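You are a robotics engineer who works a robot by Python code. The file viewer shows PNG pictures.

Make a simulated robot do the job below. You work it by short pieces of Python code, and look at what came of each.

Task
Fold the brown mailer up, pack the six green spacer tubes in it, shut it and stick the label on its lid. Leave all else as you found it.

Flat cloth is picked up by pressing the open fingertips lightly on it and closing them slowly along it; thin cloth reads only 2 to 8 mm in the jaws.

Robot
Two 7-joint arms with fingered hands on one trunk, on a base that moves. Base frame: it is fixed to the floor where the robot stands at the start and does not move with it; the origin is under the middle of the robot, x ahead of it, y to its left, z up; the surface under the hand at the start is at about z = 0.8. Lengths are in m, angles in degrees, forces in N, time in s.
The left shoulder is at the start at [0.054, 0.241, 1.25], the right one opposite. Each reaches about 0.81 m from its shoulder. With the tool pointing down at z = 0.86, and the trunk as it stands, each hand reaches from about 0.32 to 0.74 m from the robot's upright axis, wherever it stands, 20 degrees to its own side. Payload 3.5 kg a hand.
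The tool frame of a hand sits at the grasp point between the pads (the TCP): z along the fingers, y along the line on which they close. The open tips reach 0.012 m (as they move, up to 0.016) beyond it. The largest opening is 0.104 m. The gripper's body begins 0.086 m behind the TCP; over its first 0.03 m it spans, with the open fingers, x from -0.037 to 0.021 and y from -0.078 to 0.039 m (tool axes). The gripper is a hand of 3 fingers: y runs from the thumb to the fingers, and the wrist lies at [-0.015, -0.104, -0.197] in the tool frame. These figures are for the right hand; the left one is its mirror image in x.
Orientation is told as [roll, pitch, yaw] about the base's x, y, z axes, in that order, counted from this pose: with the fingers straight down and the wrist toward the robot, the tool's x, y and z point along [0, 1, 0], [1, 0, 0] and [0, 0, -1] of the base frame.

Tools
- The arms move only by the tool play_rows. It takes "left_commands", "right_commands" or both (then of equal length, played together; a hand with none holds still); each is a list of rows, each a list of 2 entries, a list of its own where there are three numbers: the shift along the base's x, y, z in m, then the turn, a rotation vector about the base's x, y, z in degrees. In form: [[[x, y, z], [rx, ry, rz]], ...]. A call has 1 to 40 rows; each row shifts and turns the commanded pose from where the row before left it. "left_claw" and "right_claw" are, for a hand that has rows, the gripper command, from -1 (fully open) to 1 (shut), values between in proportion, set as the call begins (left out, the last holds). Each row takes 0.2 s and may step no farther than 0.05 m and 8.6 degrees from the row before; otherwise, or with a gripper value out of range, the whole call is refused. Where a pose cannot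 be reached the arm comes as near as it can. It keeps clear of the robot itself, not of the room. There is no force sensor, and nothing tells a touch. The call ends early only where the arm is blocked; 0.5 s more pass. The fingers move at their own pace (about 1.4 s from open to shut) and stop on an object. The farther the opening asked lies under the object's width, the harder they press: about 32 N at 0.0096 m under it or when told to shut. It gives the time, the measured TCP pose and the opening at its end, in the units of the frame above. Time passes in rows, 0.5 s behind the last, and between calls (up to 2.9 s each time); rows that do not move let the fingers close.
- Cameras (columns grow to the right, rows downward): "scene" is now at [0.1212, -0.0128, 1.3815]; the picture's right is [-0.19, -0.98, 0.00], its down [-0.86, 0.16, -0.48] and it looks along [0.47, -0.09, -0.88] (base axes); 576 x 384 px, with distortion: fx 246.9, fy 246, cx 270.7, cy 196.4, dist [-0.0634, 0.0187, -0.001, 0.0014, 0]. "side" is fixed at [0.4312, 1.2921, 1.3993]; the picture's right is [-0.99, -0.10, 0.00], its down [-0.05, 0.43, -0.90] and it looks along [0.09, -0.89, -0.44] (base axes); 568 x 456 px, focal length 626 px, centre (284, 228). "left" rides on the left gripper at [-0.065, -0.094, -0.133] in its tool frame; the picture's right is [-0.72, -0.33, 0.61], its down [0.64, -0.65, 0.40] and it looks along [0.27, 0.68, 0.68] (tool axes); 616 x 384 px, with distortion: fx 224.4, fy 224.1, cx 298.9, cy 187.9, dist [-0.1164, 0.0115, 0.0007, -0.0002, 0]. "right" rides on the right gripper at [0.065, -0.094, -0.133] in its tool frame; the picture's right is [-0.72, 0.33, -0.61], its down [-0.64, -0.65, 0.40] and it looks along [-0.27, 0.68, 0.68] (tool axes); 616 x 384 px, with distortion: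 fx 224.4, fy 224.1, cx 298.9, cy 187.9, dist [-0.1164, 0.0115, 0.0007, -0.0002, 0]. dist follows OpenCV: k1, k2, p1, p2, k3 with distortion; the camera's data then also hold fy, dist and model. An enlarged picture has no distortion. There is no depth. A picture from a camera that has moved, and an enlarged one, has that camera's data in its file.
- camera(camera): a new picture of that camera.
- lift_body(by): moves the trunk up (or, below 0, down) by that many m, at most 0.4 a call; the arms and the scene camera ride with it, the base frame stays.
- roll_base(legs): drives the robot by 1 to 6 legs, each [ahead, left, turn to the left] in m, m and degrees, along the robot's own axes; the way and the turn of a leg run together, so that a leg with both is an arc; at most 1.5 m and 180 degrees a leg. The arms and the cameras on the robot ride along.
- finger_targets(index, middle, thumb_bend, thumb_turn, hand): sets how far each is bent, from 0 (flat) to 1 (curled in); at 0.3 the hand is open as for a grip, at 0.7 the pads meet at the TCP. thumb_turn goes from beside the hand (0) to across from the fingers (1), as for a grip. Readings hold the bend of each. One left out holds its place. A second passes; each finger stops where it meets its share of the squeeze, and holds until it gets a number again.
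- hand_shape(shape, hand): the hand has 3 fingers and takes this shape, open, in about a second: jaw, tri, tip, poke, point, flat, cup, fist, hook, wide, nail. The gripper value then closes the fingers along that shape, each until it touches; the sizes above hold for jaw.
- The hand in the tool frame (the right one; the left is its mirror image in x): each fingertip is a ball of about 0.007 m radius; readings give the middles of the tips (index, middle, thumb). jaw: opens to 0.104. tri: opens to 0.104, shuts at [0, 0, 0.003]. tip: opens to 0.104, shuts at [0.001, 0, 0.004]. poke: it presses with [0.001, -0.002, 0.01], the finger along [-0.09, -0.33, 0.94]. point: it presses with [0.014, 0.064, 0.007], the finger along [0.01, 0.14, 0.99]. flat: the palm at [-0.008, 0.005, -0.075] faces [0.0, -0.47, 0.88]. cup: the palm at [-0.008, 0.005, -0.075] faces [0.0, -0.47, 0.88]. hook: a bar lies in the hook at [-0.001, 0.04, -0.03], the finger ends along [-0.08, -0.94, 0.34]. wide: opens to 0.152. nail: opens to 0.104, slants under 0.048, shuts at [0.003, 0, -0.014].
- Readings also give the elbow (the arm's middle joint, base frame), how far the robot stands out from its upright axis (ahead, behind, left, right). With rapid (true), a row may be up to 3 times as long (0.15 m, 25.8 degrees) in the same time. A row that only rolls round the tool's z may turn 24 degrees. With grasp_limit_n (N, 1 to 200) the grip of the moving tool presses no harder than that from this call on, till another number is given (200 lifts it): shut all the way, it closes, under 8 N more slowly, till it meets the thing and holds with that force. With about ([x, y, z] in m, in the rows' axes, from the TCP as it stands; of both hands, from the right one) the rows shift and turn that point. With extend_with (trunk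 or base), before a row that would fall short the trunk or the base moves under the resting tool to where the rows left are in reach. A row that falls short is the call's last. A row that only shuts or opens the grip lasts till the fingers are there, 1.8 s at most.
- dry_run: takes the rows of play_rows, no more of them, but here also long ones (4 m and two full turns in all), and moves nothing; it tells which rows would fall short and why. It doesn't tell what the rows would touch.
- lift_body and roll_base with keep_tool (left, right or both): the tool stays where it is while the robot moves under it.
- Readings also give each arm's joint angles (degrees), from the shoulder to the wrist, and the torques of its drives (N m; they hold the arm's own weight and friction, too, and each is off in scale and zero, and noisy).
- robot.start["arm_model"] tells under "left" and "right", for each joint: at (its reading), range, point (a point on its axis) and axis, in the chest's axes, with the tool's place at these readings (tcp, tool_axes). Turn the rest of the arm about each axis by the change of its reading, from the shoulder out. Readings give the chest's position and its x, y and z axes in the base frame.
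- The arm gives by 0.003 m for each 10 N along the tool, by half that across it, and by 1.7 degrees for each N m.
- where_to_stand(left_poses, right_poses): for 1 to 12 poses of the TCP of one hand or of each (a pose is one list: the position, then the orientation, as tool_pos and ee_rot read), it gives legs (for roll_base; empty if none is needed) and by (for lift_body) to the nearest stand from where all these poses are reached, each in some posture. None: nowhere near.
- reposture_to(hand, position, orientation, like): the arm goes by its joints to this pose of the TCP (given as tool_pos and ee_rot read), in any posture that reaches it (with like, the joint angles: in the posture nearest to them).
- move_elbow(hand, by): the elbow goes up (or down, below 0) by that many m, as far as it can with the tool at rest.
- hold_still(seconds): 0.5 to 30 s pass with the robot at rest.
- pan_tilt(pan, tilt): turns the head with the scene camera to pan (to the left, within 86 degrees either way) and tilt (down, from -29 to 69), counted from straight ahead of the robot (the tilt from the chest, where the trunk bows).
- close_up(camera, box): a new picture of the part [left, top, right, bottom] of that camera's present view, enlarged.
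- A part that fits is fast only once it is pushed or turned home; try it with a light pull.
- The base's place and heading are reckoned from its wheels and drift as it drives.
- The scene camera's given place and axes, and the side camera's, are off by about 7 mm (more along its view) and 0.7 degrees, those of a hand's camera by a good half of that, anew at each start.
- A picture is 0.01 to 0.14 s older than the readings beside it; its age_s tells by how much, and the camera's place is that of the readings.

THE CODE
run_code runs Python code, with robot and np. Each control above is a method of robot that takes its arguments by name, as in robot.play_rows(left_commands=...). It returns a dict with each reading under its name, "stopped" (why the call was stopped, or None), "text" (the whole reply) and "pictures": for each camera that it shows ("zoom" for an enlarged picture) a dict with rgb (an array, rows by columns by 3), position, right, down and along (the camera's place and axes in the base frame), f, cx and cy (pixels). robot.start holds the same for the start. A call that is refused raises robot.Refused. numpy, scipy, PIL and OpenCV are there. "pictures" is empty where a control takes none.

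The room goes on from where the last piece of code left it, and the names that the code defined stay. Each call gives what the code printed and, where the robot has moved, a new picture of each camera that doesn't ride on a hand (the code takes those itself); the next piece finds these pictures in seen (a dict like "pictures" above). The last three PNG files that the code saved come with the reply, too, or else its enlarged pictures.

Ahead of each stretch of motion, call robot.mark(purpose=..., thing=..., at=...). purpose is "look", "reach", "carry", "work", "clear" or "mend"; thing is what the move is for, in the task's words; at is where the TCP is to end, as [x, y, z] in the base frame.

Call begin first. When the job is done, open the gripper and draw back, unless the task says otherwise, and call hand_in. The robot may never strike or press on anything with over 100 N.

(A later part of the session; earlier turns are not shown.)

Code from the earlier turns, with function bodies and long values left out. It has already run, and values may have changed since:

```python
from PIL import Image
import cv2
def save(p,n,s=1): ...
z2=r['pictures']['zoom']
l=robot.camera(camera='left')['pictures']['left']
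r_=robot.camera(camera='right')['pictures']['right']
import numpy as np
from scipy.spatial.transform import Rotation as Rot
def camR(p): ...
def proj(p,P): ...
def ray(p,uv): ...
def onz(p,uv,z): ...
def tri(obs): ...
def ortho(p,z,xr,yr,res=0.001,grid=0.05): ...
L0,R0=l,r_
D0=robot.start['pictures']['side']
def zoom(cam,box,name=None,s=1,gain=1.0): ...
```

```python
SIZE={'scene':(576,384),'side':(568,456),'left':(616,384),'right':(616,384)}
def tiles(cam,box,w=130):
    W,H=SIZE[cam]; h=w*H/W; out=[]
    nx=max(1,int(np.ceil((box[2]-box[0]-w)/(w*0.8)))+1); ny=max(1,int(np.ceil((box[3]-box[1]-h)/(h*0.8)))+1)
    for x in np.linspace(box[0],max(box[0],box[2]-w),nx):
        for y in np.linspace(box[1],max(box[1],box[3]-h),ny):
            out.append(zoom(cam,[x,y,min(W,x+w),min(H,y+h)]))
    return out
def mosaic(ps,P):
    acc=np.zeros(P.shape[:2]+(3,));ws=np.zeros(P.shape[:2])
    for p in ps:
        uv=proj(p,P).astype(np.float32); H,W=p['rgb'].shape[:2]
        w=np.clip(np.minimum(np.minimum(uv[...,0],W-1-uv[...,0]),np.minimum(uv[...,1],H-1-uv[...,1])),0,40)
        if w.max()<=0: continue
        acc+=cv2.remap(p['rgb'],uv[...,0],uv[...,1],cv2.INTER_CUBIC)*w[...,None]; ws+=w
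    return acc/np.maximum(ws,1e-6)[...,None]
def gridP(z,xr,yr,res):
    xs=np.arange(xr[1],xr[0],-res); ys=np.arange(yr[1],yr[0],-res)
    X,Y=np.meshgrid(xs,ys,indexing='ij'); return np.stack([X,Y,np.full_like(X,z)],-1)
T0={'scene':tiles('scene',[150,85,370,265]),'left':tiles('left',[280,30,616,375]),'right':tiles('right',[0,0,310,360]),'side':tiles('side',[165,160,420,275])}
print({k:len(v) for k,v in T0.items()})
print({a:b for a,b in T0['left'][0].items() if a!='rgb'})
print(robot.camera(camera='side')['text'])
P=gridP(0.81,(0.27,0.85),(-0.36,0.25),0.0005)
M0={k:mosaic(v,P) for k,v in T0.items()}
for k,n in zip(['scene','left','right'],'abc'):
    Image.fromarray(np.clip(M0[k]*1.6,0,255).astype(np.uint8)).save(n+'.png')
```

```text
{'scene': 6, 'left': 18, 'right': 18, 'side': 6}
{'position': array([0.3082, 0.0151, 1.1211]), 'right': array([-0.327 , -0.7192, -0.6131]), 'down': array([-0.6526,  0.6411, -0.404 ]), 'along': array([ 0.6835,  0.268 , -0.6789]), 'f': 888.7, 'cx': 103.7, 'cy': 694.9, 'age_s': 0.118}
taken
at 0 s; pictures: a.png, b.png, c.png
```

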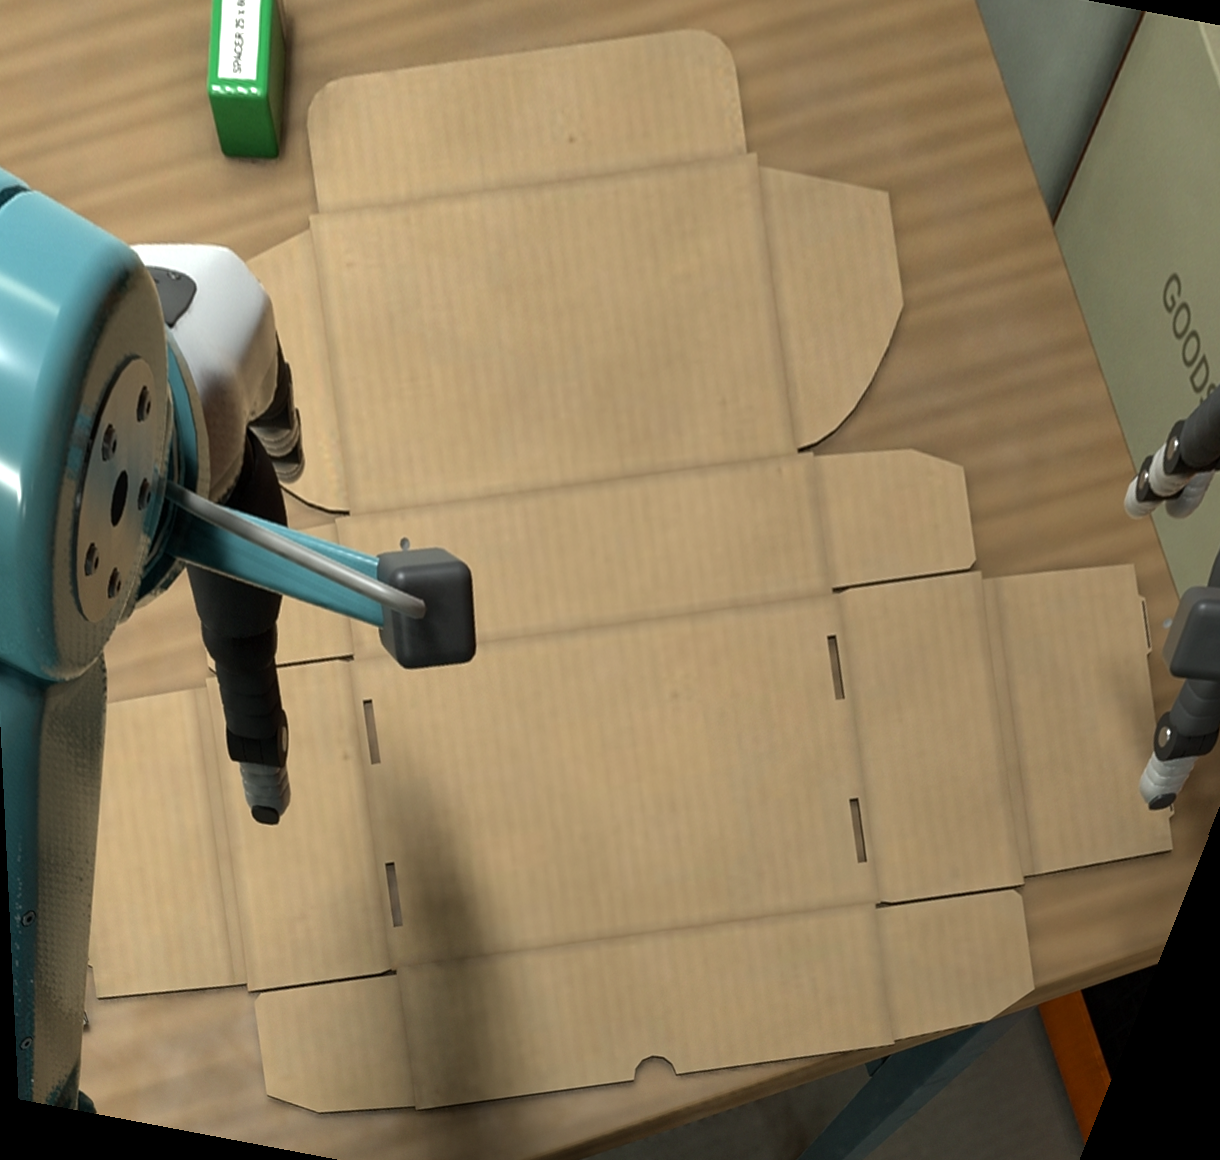

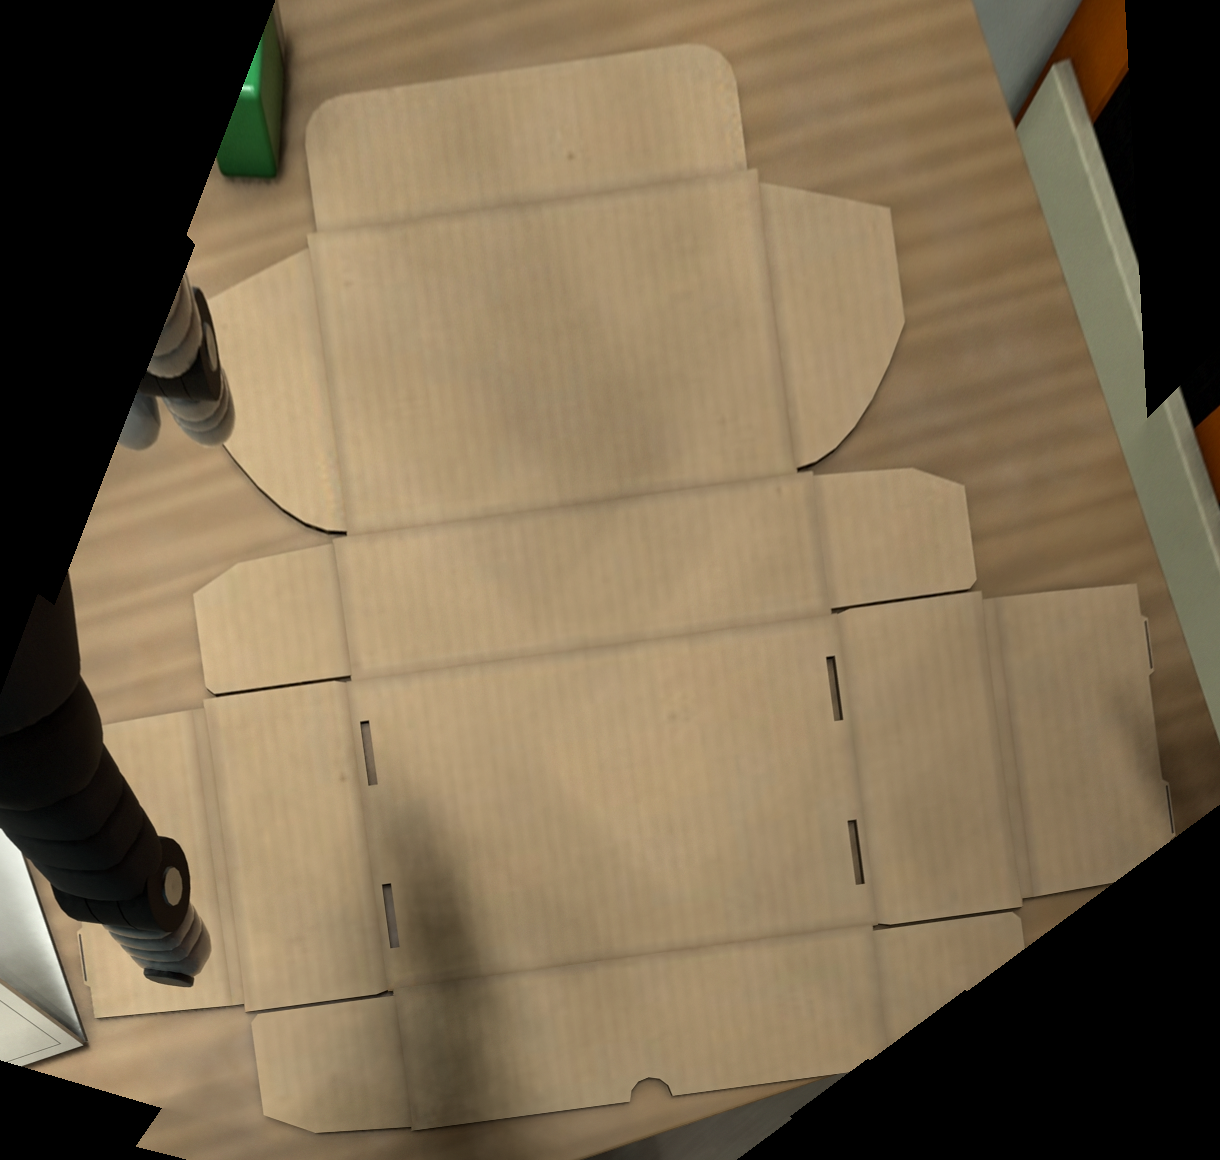

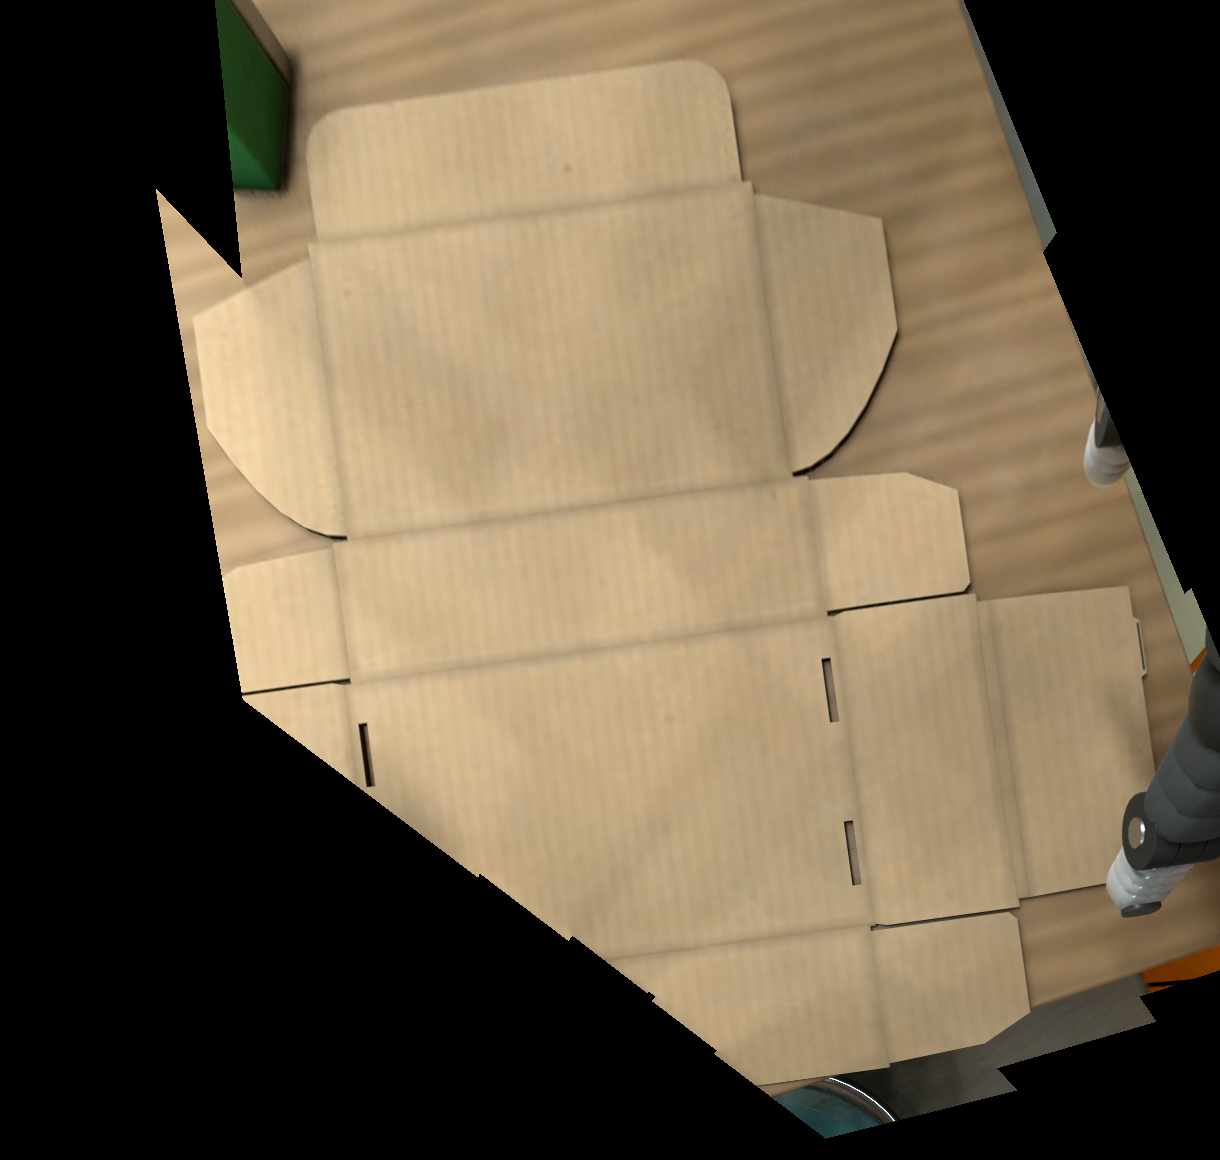

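```python
B0=np.array([[0,1,0],[1,0,0],[0,0,-1.]]).T  # columns: tool x,y,z in base
def rpy2R(rpy): return Rot.from_euler('xyz',rpy,degrees=True).as_matrix()@B0
def R2rpy(R): return Rot.from_matrix(R@B0.T).as_euler('xyz',degrees=True)
def tips(st,h):
    R=rpy2R(st[h+'_ee_rot']); return np.array(st[h+'_tool_pos'])+np.array(st[h+'_fingertips'])@R.T
ST=robot.start
Image.fromarray(np.clip(M0['side']*1.4,0,255).astype(np.uint8)).save('a.png')
def tipzoom(cam,st,hands,w):
    full=robot.camera(camera=cam)['pictures'][cam]; out=[]
    for h in hands:
        for i,t in enumerate(tips(st,h)):
            uv=proj(full,t); W,H=SIZE[cam]; hh=w*H/W
            x=np.clip(uv[0]-w/2,0,W-w); y=np.clip(uv[1]-hh/2,0,H-hh)
            p=zoom(cam,[x,y,x+w,y+hh]); q=proj(p,t)
            dist=np.dot(t-p['position'],p['along']); rad=0.007*p['f']/dist
            M=np.array([[3,0,150-3*q[0]],[0,3,150-3*q[1]]],float)
            im=cv2.warpAffine(np.clip(p['rgb']*1.5,0,255).astype(np.uint8),M,(300,300),flags=cv2.INTER_CUBIC)
            cv2.circle(im,(150,150),int(rad*3),(255,0,0),1); cv2.putText(im,'%s %s %d'%(cam,h,i),(5,15),0,0.5,(255,255,0),1)
            out.append((cam,h,i,t,p,q,im))
    return out
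TZ=tipzoom('scene',ST,['left','right'],96)+tipzoom('side',ST,['left','right'],94)
Image.fromarray(np.vstack([np.hstack([t[-1] for t in TZ[i:i+3]]) for i in (0,3,6,9)])).save('b.png')
TZ2=tipzoom('left',ST,['left'],200)+tipzoom('right',ST,['right'],200)
Image.fromarray(np.vstack([np.hstack([t[-1] for t in TZ2[i:i+3]]) for i in (0,3)])).save('c.png')
```

```text
at 0 s; pictures: a.png, b.png, c.png
```

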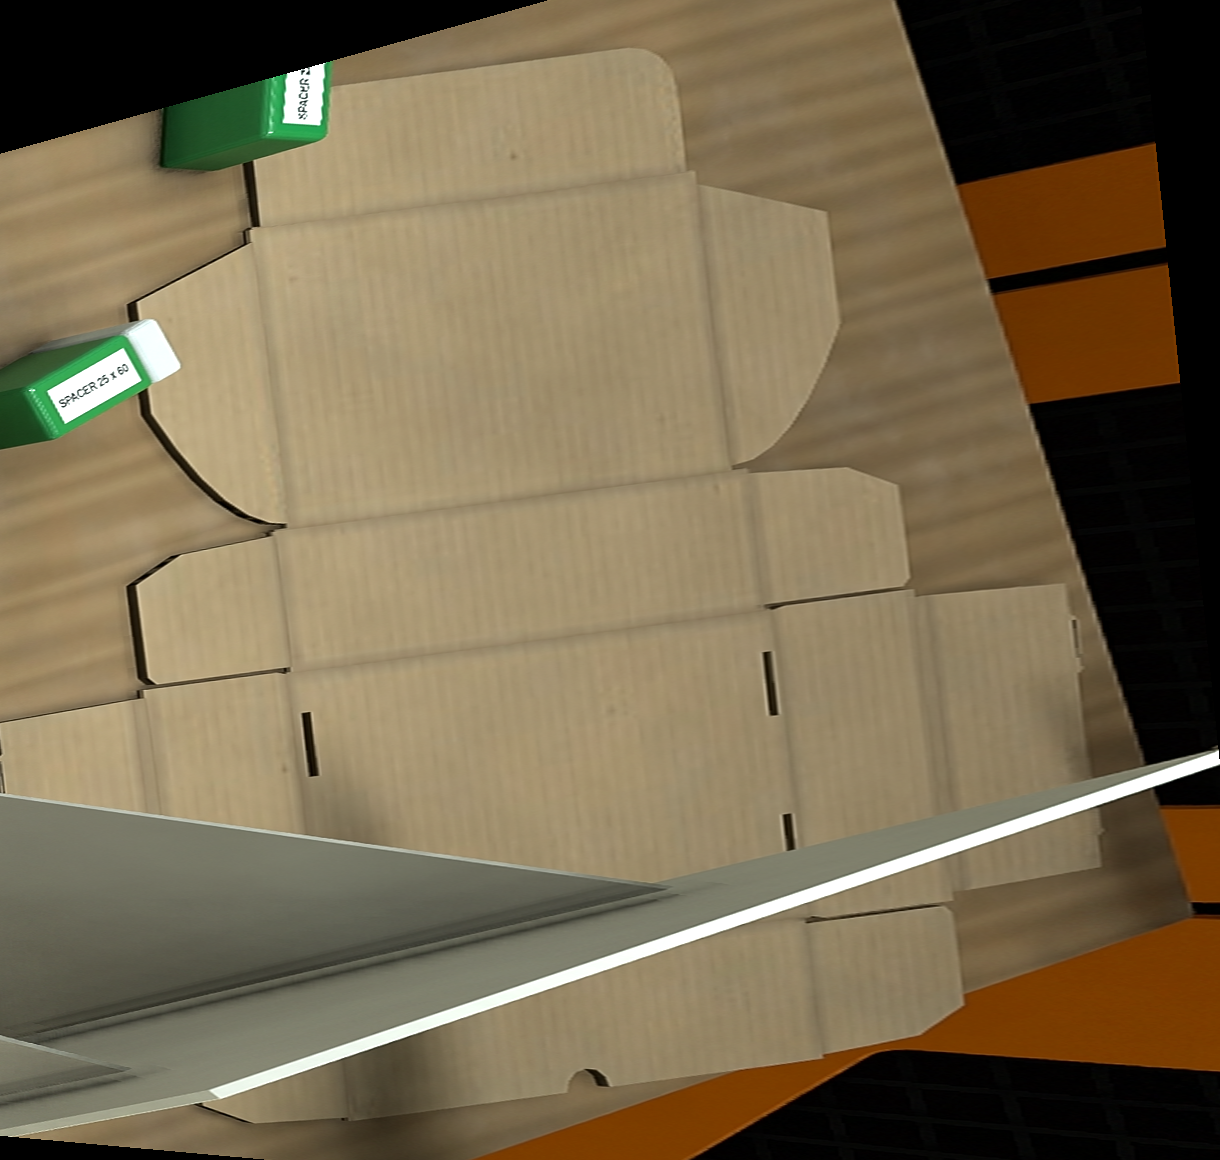

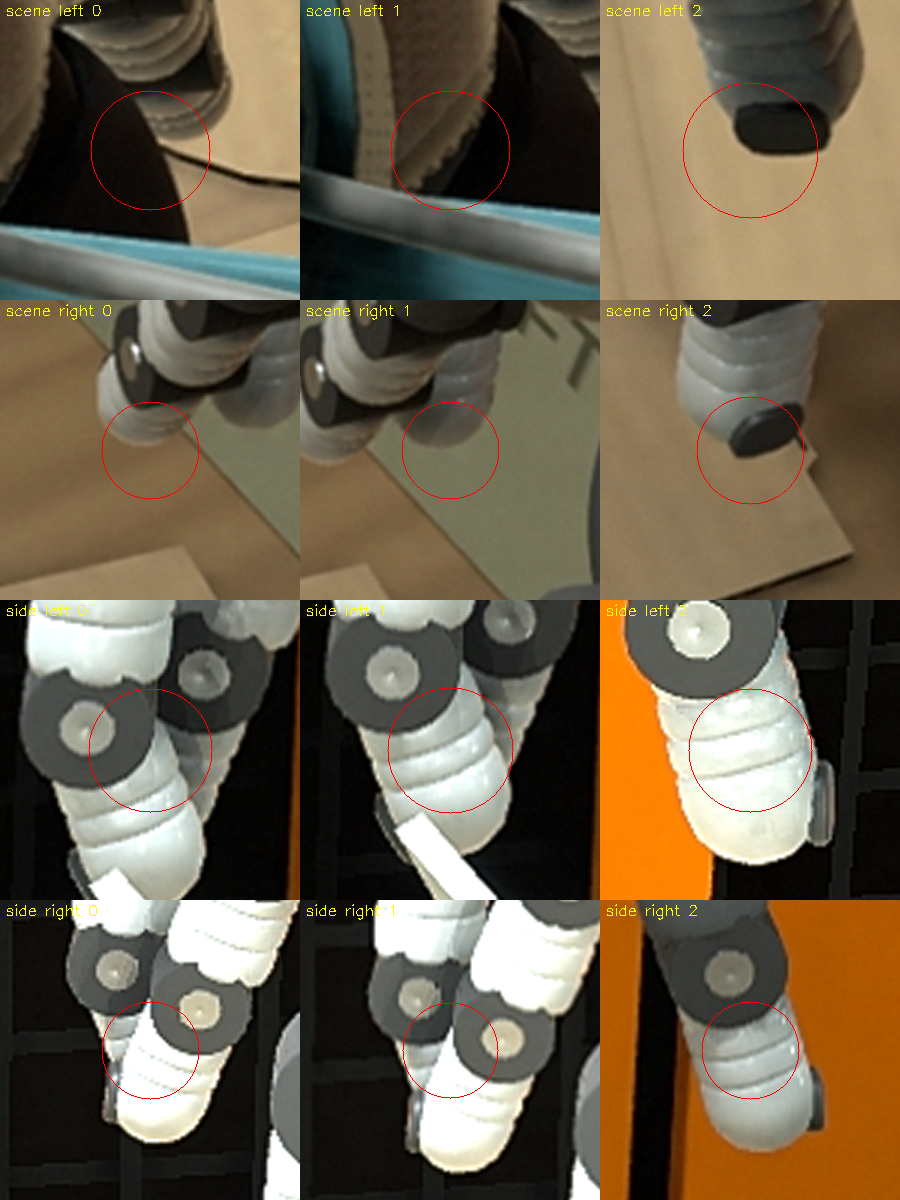

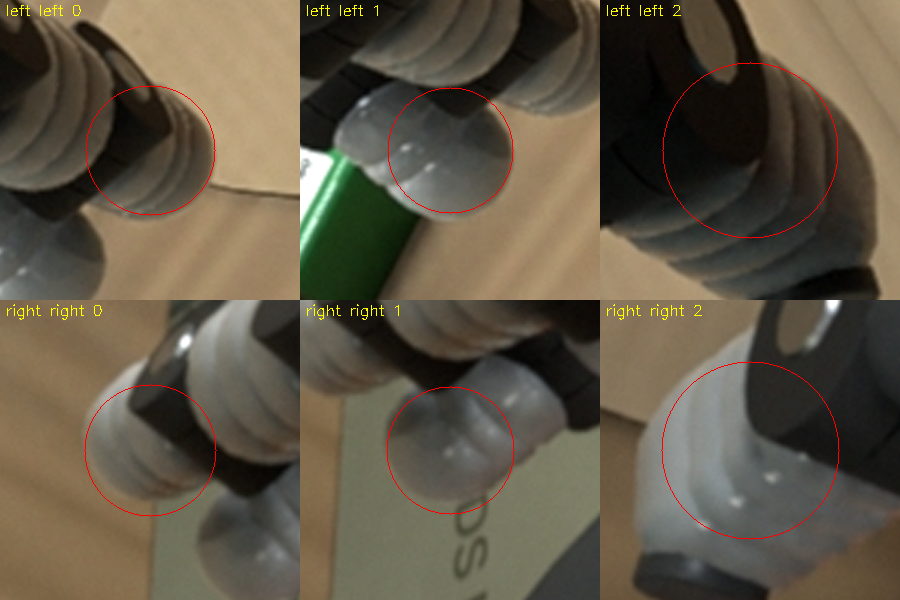

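```python
from scipy.optimize import least_squares
feat={1:dict(scene=(756,153),left=(758,169),right=(751,181),side=(695,172)),
2:dict(scene=(889,192),left=(890,208),right=(882,218),side=(827,212)),
3:dict(scene=(904,303),left=(905,321),right=(898,328),side=(840,322)),
4:dict(scene=(913,450),left=(914,467),right=(906,473),side=(848,467)),
5:dict(scene=(963,466),left=(965,485),right=(958,489),side=(898,486)),
6:dict(scene=(1134,564),left=(1136,584),right=(1128,587),side=(1064,584)),
7:dict(scene=(836,667),left=(834.5,688),right=(830,690),side=(770,683)),
8:dict(scene=(858,830),left=(856,852),right=(852.5,853)),
9:dict(scene=(372,732),left=(368.5,753),right=(366.5,755),side=(310,744)),
10:dict(scene=(394,894),left=(391,915)),
11:dict(scene=(894,1044),right=(889,1067),side=(823,1056)),
12:dict(scene=(1034,988),right=(1030,1010),side=(964,1004)),
13:dict(scene=(416,1108),left=(413,1130),side=(349,1119)),
14:dict(scene=(310,215),left=(308,234),right=(309,244),side=(251,229)),
15:dict(scene=(572,139),left=(570,155),right=(567,168),side=(513,156)),
16:dict(scene=(98,997),left=(95,1017)),17:dict(scene=(268,1095),left=(264,1114)),18:dict(left=(194,594),side=(136,587))}
CAMS=['scene','side','left','right']
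base0={k:T0[k][0] for k in CAMS}
def o2w(c): return np.array([0.85-c[1]*0.0005,0.25-c[0]*0.0005,0.81])
def normc(p,X):
    q=camR(p)@(X-p['position']); return q/np.linalg.norm(q)
def corr(p,c):
    q=dict(p); R=camR(p); R2=Rot.from_rotvec(c[:3]).as_matrix().T@R
    q['right'],q['down'],q['along']=R2; q['position']=np.asarray(p['position'])+R.T@c[3:]; return q
off={('scene','left',2):(33,-82),('scene','left',0):(22,-70),('scene','right',0):(-5,-53),('scene','right',1):(-3,-52),('scene','right',2):(-13,-62),
('side','left',1):(-1,43),('side','left',2):(2,47),('side','right',0):(15,45),('side','right',2):(10,48),
('left','left',0):(0,4),('left','left',1):(0,7),('right','right',0):(0,-14),('right','right',1):(0,-13)}
KNOWN=[]
for cam,h,i,t,p,q,im in TZ+TZ2:
    if (cam,h,i) in off:
        o,d=ray(p,q+np.array(off[cam,h,i])/3); KNOWN.append((cam,p,t,camR(p)@d,0.001))
ids=list(feat)
def res(x):
    C={k:x[6*i:6*i+6] for i,k in enumerate(CAMS)}; z=x[24]; out=[]
    for k in CAMS:
        s=1 if k in('scene','side') else 0.6
        out+=list(C[k][:3]/(np.radians(0.5)*s))+list(C[k][3:]/(0.006*s))
    for j,n in enumerate(ids):
        X=np.array([x[25+2*j],x[26+2*j],z])
        for k,c in feat[n].items():
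            p=base0[k]; d=np.linalg.norm(X-p['position'])
            out+=list((normc(corr(p,C[k]),X)-normc(p,o2w(c)))*d/0.0005)
    for k,p,t,dn,sg in KNOWN:
        out+=list((normc(corr(p,C[k]),t)-dn)*np.linalg.norm(t-p['position'])/sg)
    return np.array(out)
x0=np.r_[np.zeros(24),0.81,np.concatenate([o2w(list(feat[n].values())[0])[:2] for n in ids])]
sol=least_squares(res,x0); x=sol.x
CORR={k:x[6*i:6*i+6] for i,k in enumerate(CAMS)}
cov=np.linalg.inv(sol.jac.T@sol.jac)
for k in CAMS: print(k,np.degrees(CORR[k][:3]).round(2),(CORR[k][3:]*1000).round(1))
print('z',x[24],np.sqrt(cov[24,24]),'rms',np.sqrt(np.mean(sol.fun**2)),np.abs(sol.fun).max())
FP={n:x[25+2*j:27+2*j] for j,n in enumerate(ids)}
for n in ids: print(n,FP[n].round(4))
print(np.sqrt(np.diag(cov))[37:39])
```

```text
scene [-0.12 -0.07  0.09] [-0.5  7.7 -6.7]
side [ 0.09 -0.22 -0.21] [ 5.4 -3.1  0.3]
left [-0.3  -0.11  0.21] [-0.  -1.5  4.5]
right [0.19 0.11 0.3 ] [0.  1.9 5.8]
z 0.8029137014371099 0.0006675543748296857 rms 0.36903519415904096 1.621370510278519
1 [ 0.7718 -0.1269]
2 [ 0.7519 -0.1938]
3 [ 0.6957 -0.2016]
4 [ 0.6217 -0.2059]
5 [ 0.6128 -0.2317]
6 [ 0.563  -0.3178]
7 [ 0.5113 -0.1669]
8 [ 0.4286 -0.178 ]
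9 [0.479  0.0686]
10 [0.3967 0.0573]
11 [ 0.3206 -0.1963]
12 [ 0.3485 -0.2675]
13 [0.2879 0.0462]
14 [0.7413 0.0997]
15 [ 0.7793 -0.033 ]
16 [0.3448 0.2079]
17 [0.2953 0.1216]
18 [0.559  0.1574]
[0.00060942 0.00055044]
at 0 s; pictures: none, as the robot has not moved
```

```python
def fix(p,cam): 
    q=corr(p,CORR[cam]); q['cam']=cam; q['raw']={k:v for k,v in p.items() if k!='rgb'}; return q
def snap(cam,box=None):
    p=robot.camera(camera=cam)['pictures'][cam] if box is None else zoom(cam,box)
    return fix(p,cam)
BC=np.mean([FP[i] for i in (7,8,9,10)],0); d=FP[9]+FP[10]-FP[7]-FP[8]; BA=np.degrees(np.arctan2(d[1],d[0]))-90
print(BC,BA)
ZT=0.800
def b2w(p):
    p=np.asarray(p,float); R=Rot.from_euler('z',BA,degrees=True).as_matrix()
    return p@R.T+np.array([BC[0],BC[1],ZT])
def w2b(p):
    R=Rot.from_euler('z',BA,degrees=True).as_matrix()
    return (np.asarray(p,float)-np.array([BC[0],BC[1],ZT]))@R
for n in ids: print(n,(w2b(np.r_[FP[n],0.803])*1000).round(1))
def boxview(ps,z,xr,yr,res,gain=1.6,step=0.02):
    im=np.clip(mosaic(ps,b2w(gridP(z,xr,yr,res)))*gain,0,255).astype(np.uint8)
    for x in np.arange(np.ceil(xr[0]/step)*step,xr[1],step):
        i=int(round((xr[1]-x)/res)); cv2.putText(im,'%d'%round(x*1000),(2,i+4),0,0.4,(255,255,0),1)
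        for y in np.arange(np.ceil(yr[0]/step)*step,yr[1],step):
            cv2.circle(im,(int(round((yr[1]-y)/res)),i),1,(0,255,255),-1)
    for y in np.arange(np.ceil(yr[0]/step)*step,yr[1],step):
        cv2.putText(im,'%d'%round(y*1000),(int(round((yr[1]-y)/res))-12,12),0,0.35,(255,255,0),1)
    return im
Image.fromarray(boxview([fix(p,'scene') for p in T0['scene']],0.003,(-0.2,0.4),(-0.33,0.33),0.0005)).save('a.png')
Image.fromarray(boxview([fix(p,'right') for p in T0['right']],0.003,(-0.17,0.18),(-0.30,-0.05),0.00025)).save('b.png')
```

```text
[ 0.45390286 -0.05474126] 7.762062787021804
1 [ 305.3 -114.4    3. ]
2 [ 276.5 -178.     3. ]
3 [ 219.7 -178.1    3. ]
4 [ 145.8 -172.4    3. ]
5 [ 133.6 -196.8    3. ]
6 [  72.5 -275.4    3. ]
7 [  41.8 -118.8    3. ]
8 [ -41.8 -118.7    3. ]
9 [ 41.5 118.8   3. ]
10 [-41.5 118.7   3. ]
11 [-151.2 -122.3    3. ]
12 [-133.1 -196.5    3. ]
13 [-150.9  122.4    3. ]
14 [305.6 114.2   3. ]
15 [325.4 -22.4   3. ]
16 [-72.6 275.    3. ]
17 [-133.4  196.2    3. ]
18 [132.8 196.    3. ]
at 0 s; pictures: a.png, b.png
```

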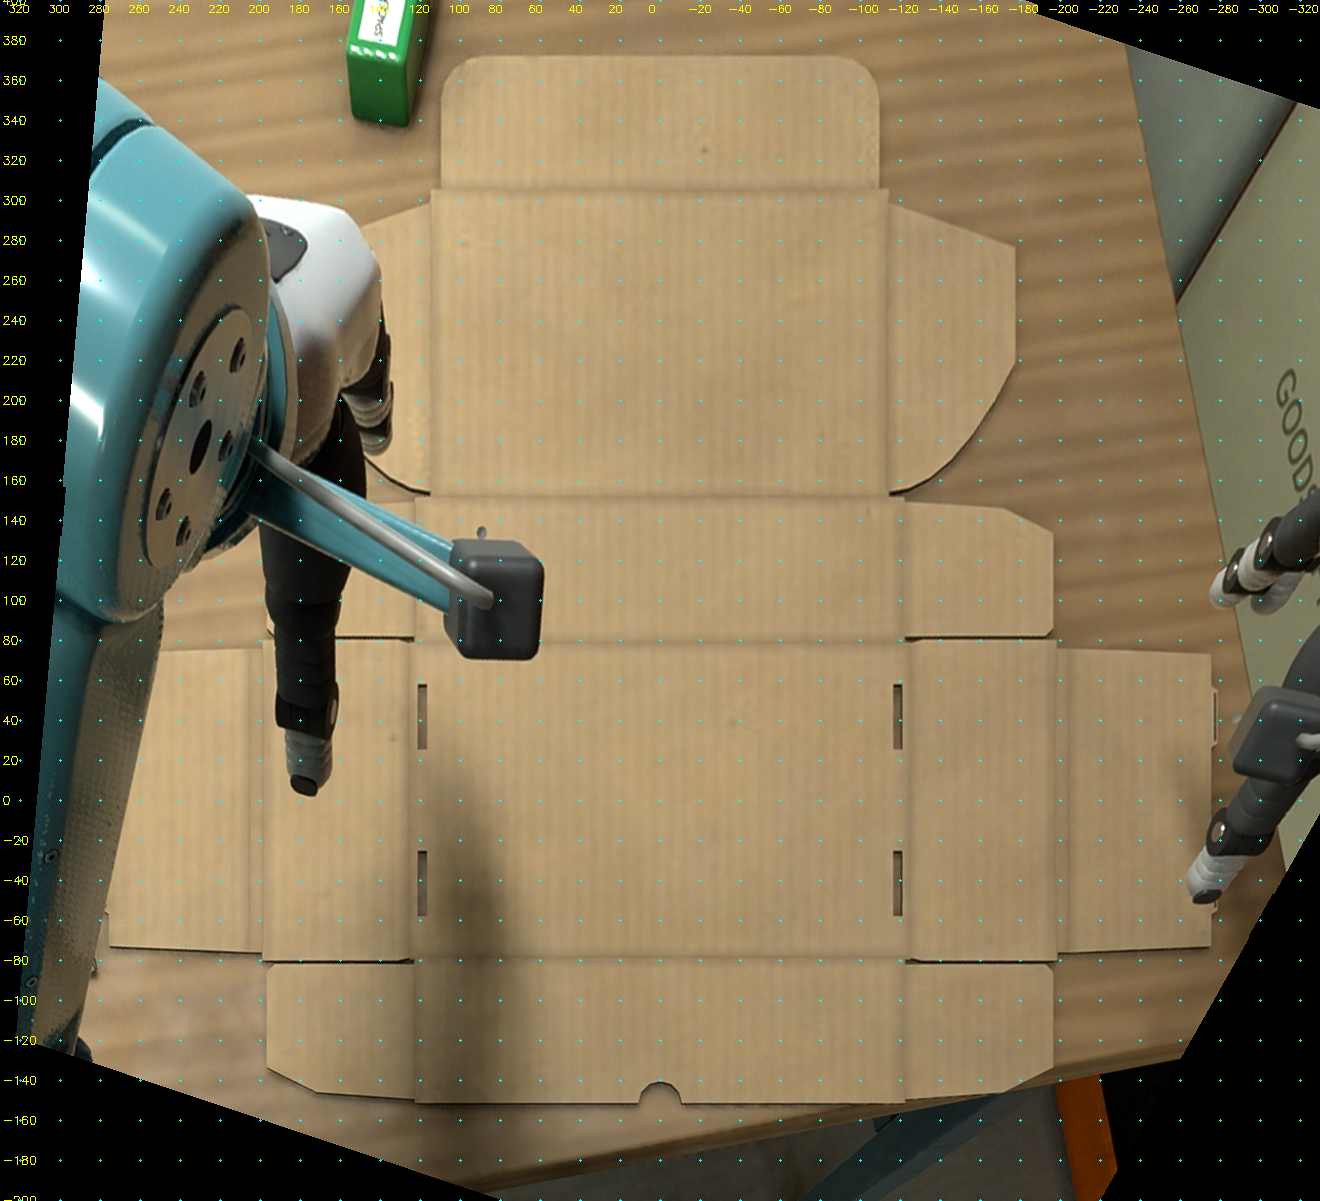

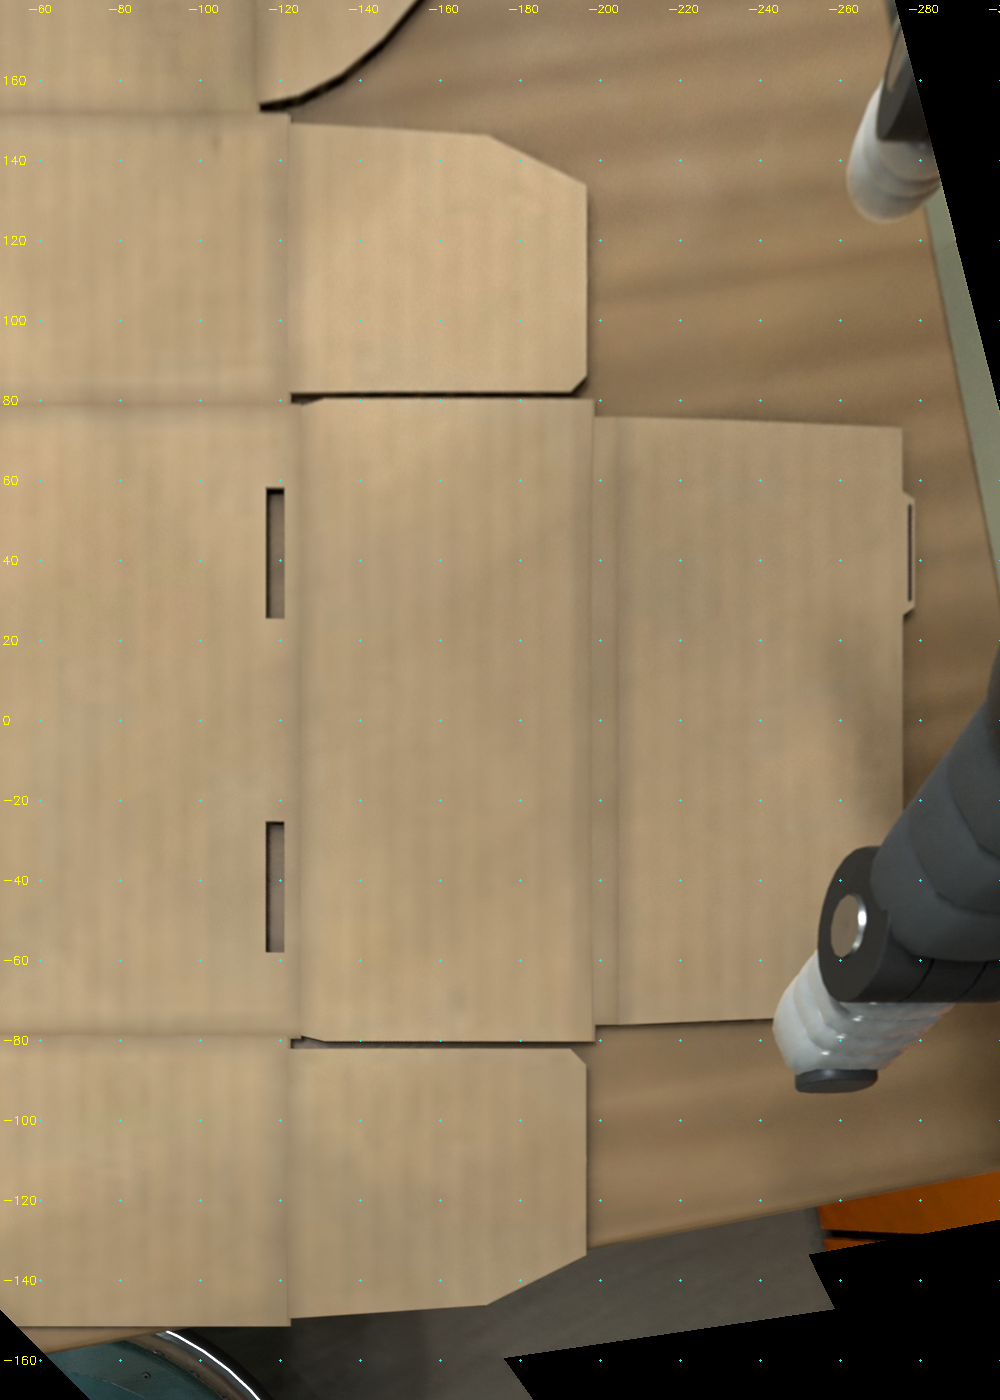

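```python
Ds=snap('side'); Sc=snap('scene')
a=snap('side',[280,140,500,410]); save(a,'a.png',2)
b=snap('side',[125,270,305,420]); save(b,'b.png',2)
ZA,ZB=a,b
for n,uv in dict(fl=(478,379),bl=(364,396),br=(305,278)).items(): print(n,onz(Ds,uv,0.802).round(3))
for n,uv in dict(c1=(113,181),c2=(359,163),c3=(97,455),c4=(567,383)).items(): print(n,onz(Ds,uv,0.8).round(3))
Rr=snap('right'); Ll=snap('left')
print('sign corner',tri([(Rr,(693/2,655/2)),(Sc,(411,177))]))
print('sign far',tri([(Rr,(681/2,291/2)),(Sc,(320,79)),(Ll,(797/2,42/2))]))
print('door window corners',tri([(Rr,(896/2,168/2)),(Sc,(346,15))]))
c=snap('scene',[280,0,576,260]); save(c,'c.png',2)
```

```text
fl [0.221 0.531 0.802]
bl [0.388 0.587 0.802]
br [0.496 0.268 0.802]
c1 [ 1.034 -0.178  0.8  ]
c2 [ 0.396 -0.388  0.8  ]
c3 [0.723 0.732 0.8  ]
c4 [0.092 0.524 0.8  ]
sign corner (array([ 0.49017268, -0.58609131,  0.67395568]), [0.015456482991554029, 0.015456482991554209])
sign far (array([ 1.10662897, -0.44413905,  0.62758932]), [0.005946320399042133, 0.005922678571909842, 0.0014747524376508012])
door window corners (array([ 0.82868979, -0.37296988,  1.03734302]), [0.010989994889152846, 0.010989994889152878])
at 0 s; pictures: a.png, b.png, c.png
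```

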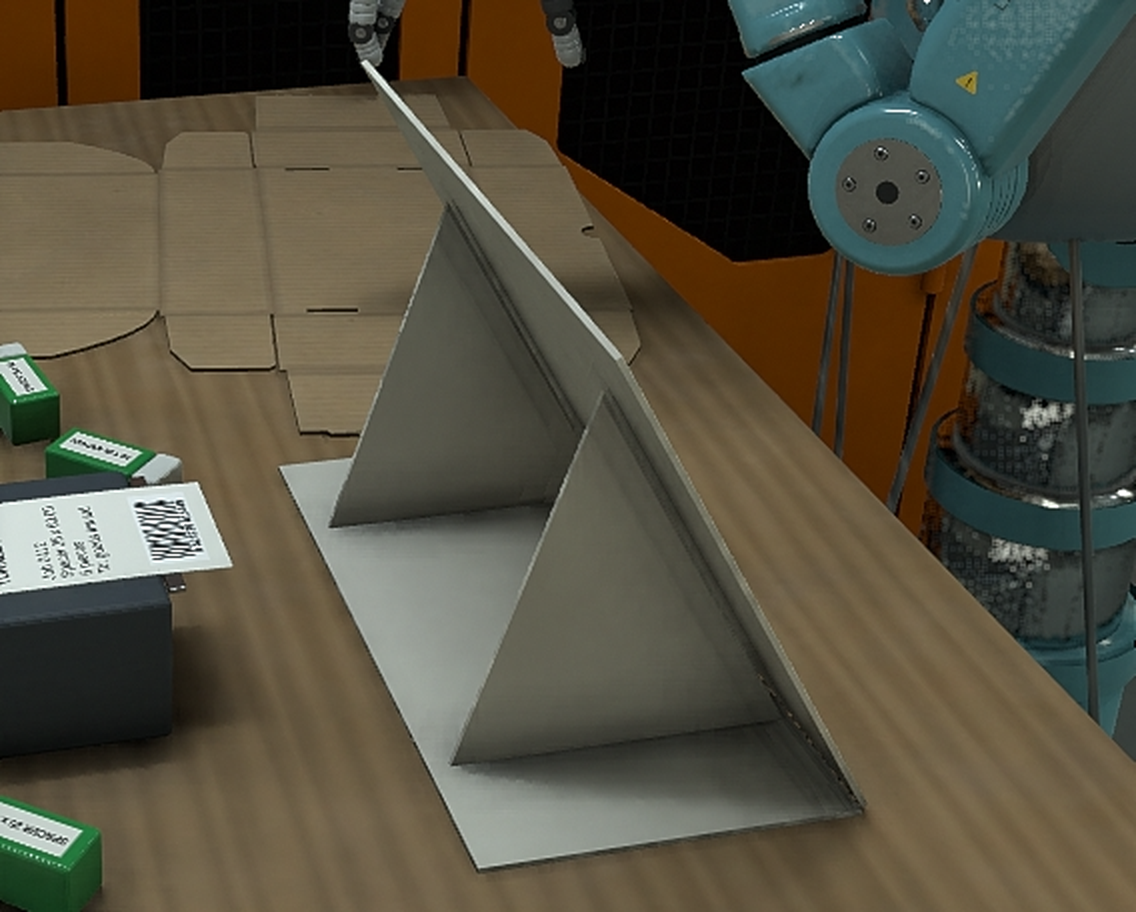

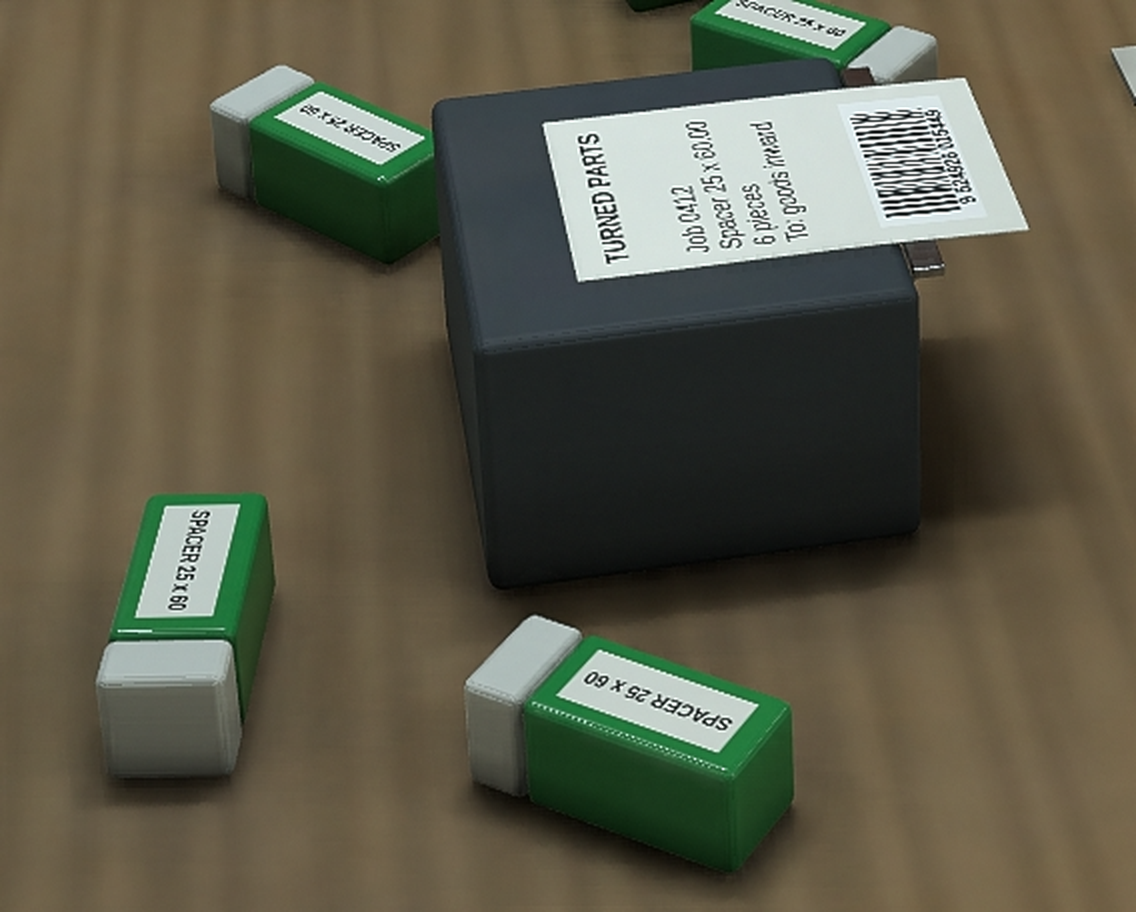

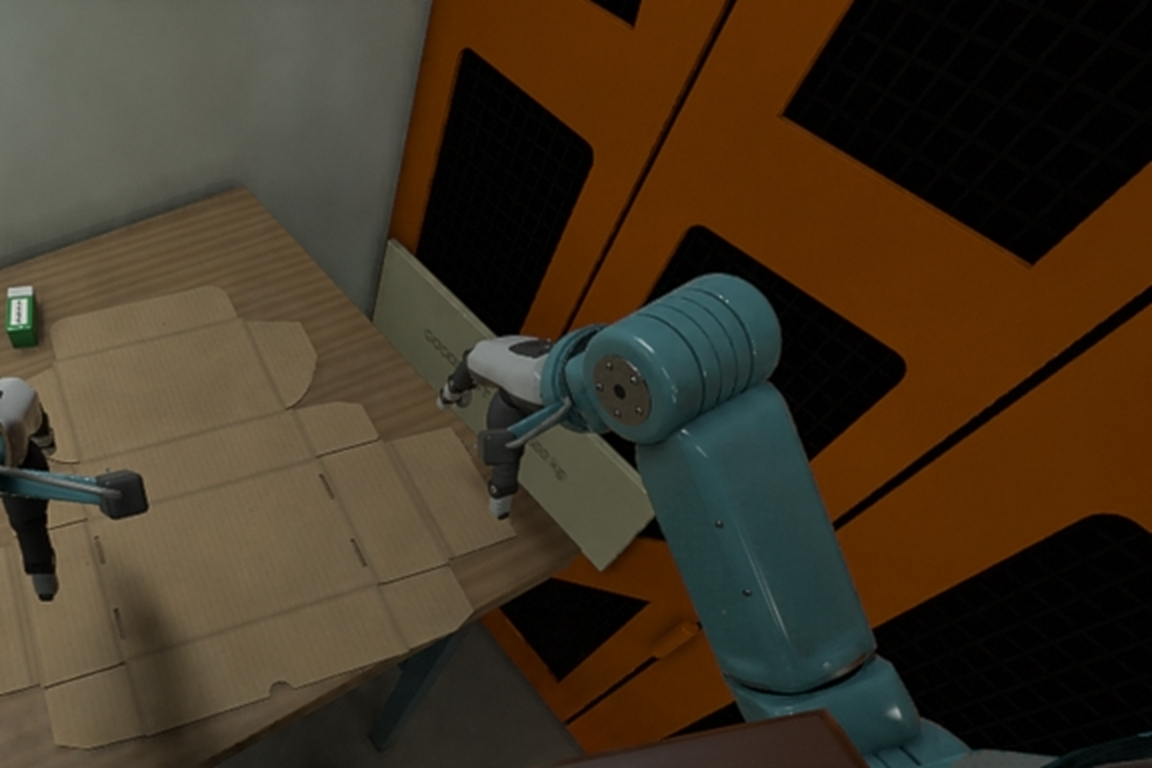

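```python
def onplane(p,uv,P0,n):
    o,d=ray(p,uv); return o+d*np.dot(np.asarray(P0)-o,n)/np.dot(d,n)
fl=onz(ZA,(864/2,809/2),0.802); bl=onz(ZA,(479/2,869/2),0.802); br=onz(ZA,(279/2,467/2),0.802)
n=(bl-br)/np.linalg.norm(bl-br)
TL=onplane(ZA,(620/2,362/2),fl,n); TR=onplane(ZA,(364/2,62/2),br,n); fr=fl+br-bl
print(fl,bl,br,fr,TL,TR,w2b(TR),w2b(fr),w2b(br))
CARD=np.array([fl,fr,TR,TL])
print(tri([(Rr,(693/2,655/2)),(Sc,(280+654/2/1.477,512/2/1.477))]) )
print(tri([(Rr,(693/2,655/2)),(c,(654/2,512/2))]) )
# --- kinematics
AM=robot.start['arm_model']
def fk(h,q,st):
    m=AM[h]; R=np.eye(3); t=np.zeros(3); pts=[];axs=[]
    for i in range(7):
        a=np.array(m['axis'][i]);p=np.array(m['point'][i])
        pts.append(R@p+t); axs.append(R@a)
        Ri=Rot.from_rotvec(a/np.linalg.norm(a)*np.radians(q[i]-m['at'][i])).as_matrix()
        t=R@(p-Ri@p)+t; R=R@Ri
    C=np.array(st['chest axes']).T; c=np.array(st['chest position'])
    return C@(R@np.array(m['tcp'])+t)+c, C@R@np.array(m['tool_axes']).T, np.array(pts)@C.T+c
def ik(h,P,R,q0,st,w=0.002):
    lo,hi=np.array(AM[h]['range']).T
    def f(q):
        p,Rr_,_=fk(h,q,st); return np.r_[(p-P)*1000,np.degrees(Rot.from_matrix(Rr_@R.T).as_rotvec())*3,(q-q0)*w]
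    s=least_squares(f,np.clip(q0,lo+.01,hi-.01),bounds=(lo,hi)); return s.x,np.linalg.norm(s.fun[:6])
p,R,pts=fk('right',ST['right_joint angles'],ST); print(p,R2rpy(R),pts.round(3))
print(robot.dry_run(right_commands=[[[-0.15,0.1,-0.05],[0,-20,0]]])['text'])
```

```text
[0.22168393 0.53260487 0.802     ] [0.38819832 0.58969728 0.802     ] [0.49744112 0.26885947 0.802     ] [0.33092673 0.21176706 0.802     ] [0.34901023 0.5759585  1.03605724] [0.4584215  0.25557359 1.03738426] [0.04638822 0.30686131 0.23738426] [-0.08585487  0.28067554  0.002     ] [0.08684471 0.31475548 0.002     ]
(array([-0.17334013,  0.98281488,  2.17319569]), [0.06189967694952527, 0.06189967694952535])
(array([ 0.50193742, -0.60378007,  0.66243883]), [0.008657005385603283, 0.008657005385603284])
[ 0.44321318 -0.26832504  0.91998963] [-0.08746784  0.05730333 -0.0345747 ] [[ 0.053 -0.173  1.25 ]
 [ 0.053 -0.24   1.25 ]
 [ 0.061 -0.279  1.169]
 [ 0.11  -0.368  0.981]
 [ 0.196 -0.346  1.011]
 [ 0.339 -0.283  1.117]
 [ 0.372 -0.283  1.073]]
every row is in reach
right fingertips at the last pose, as now bent (base frame): [[0.349, -0.162, 0.887], [0.351, -0.179, 0.887], [0.239, -0.168, 0.848]]
at 0 s; pictures: scene, side
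```

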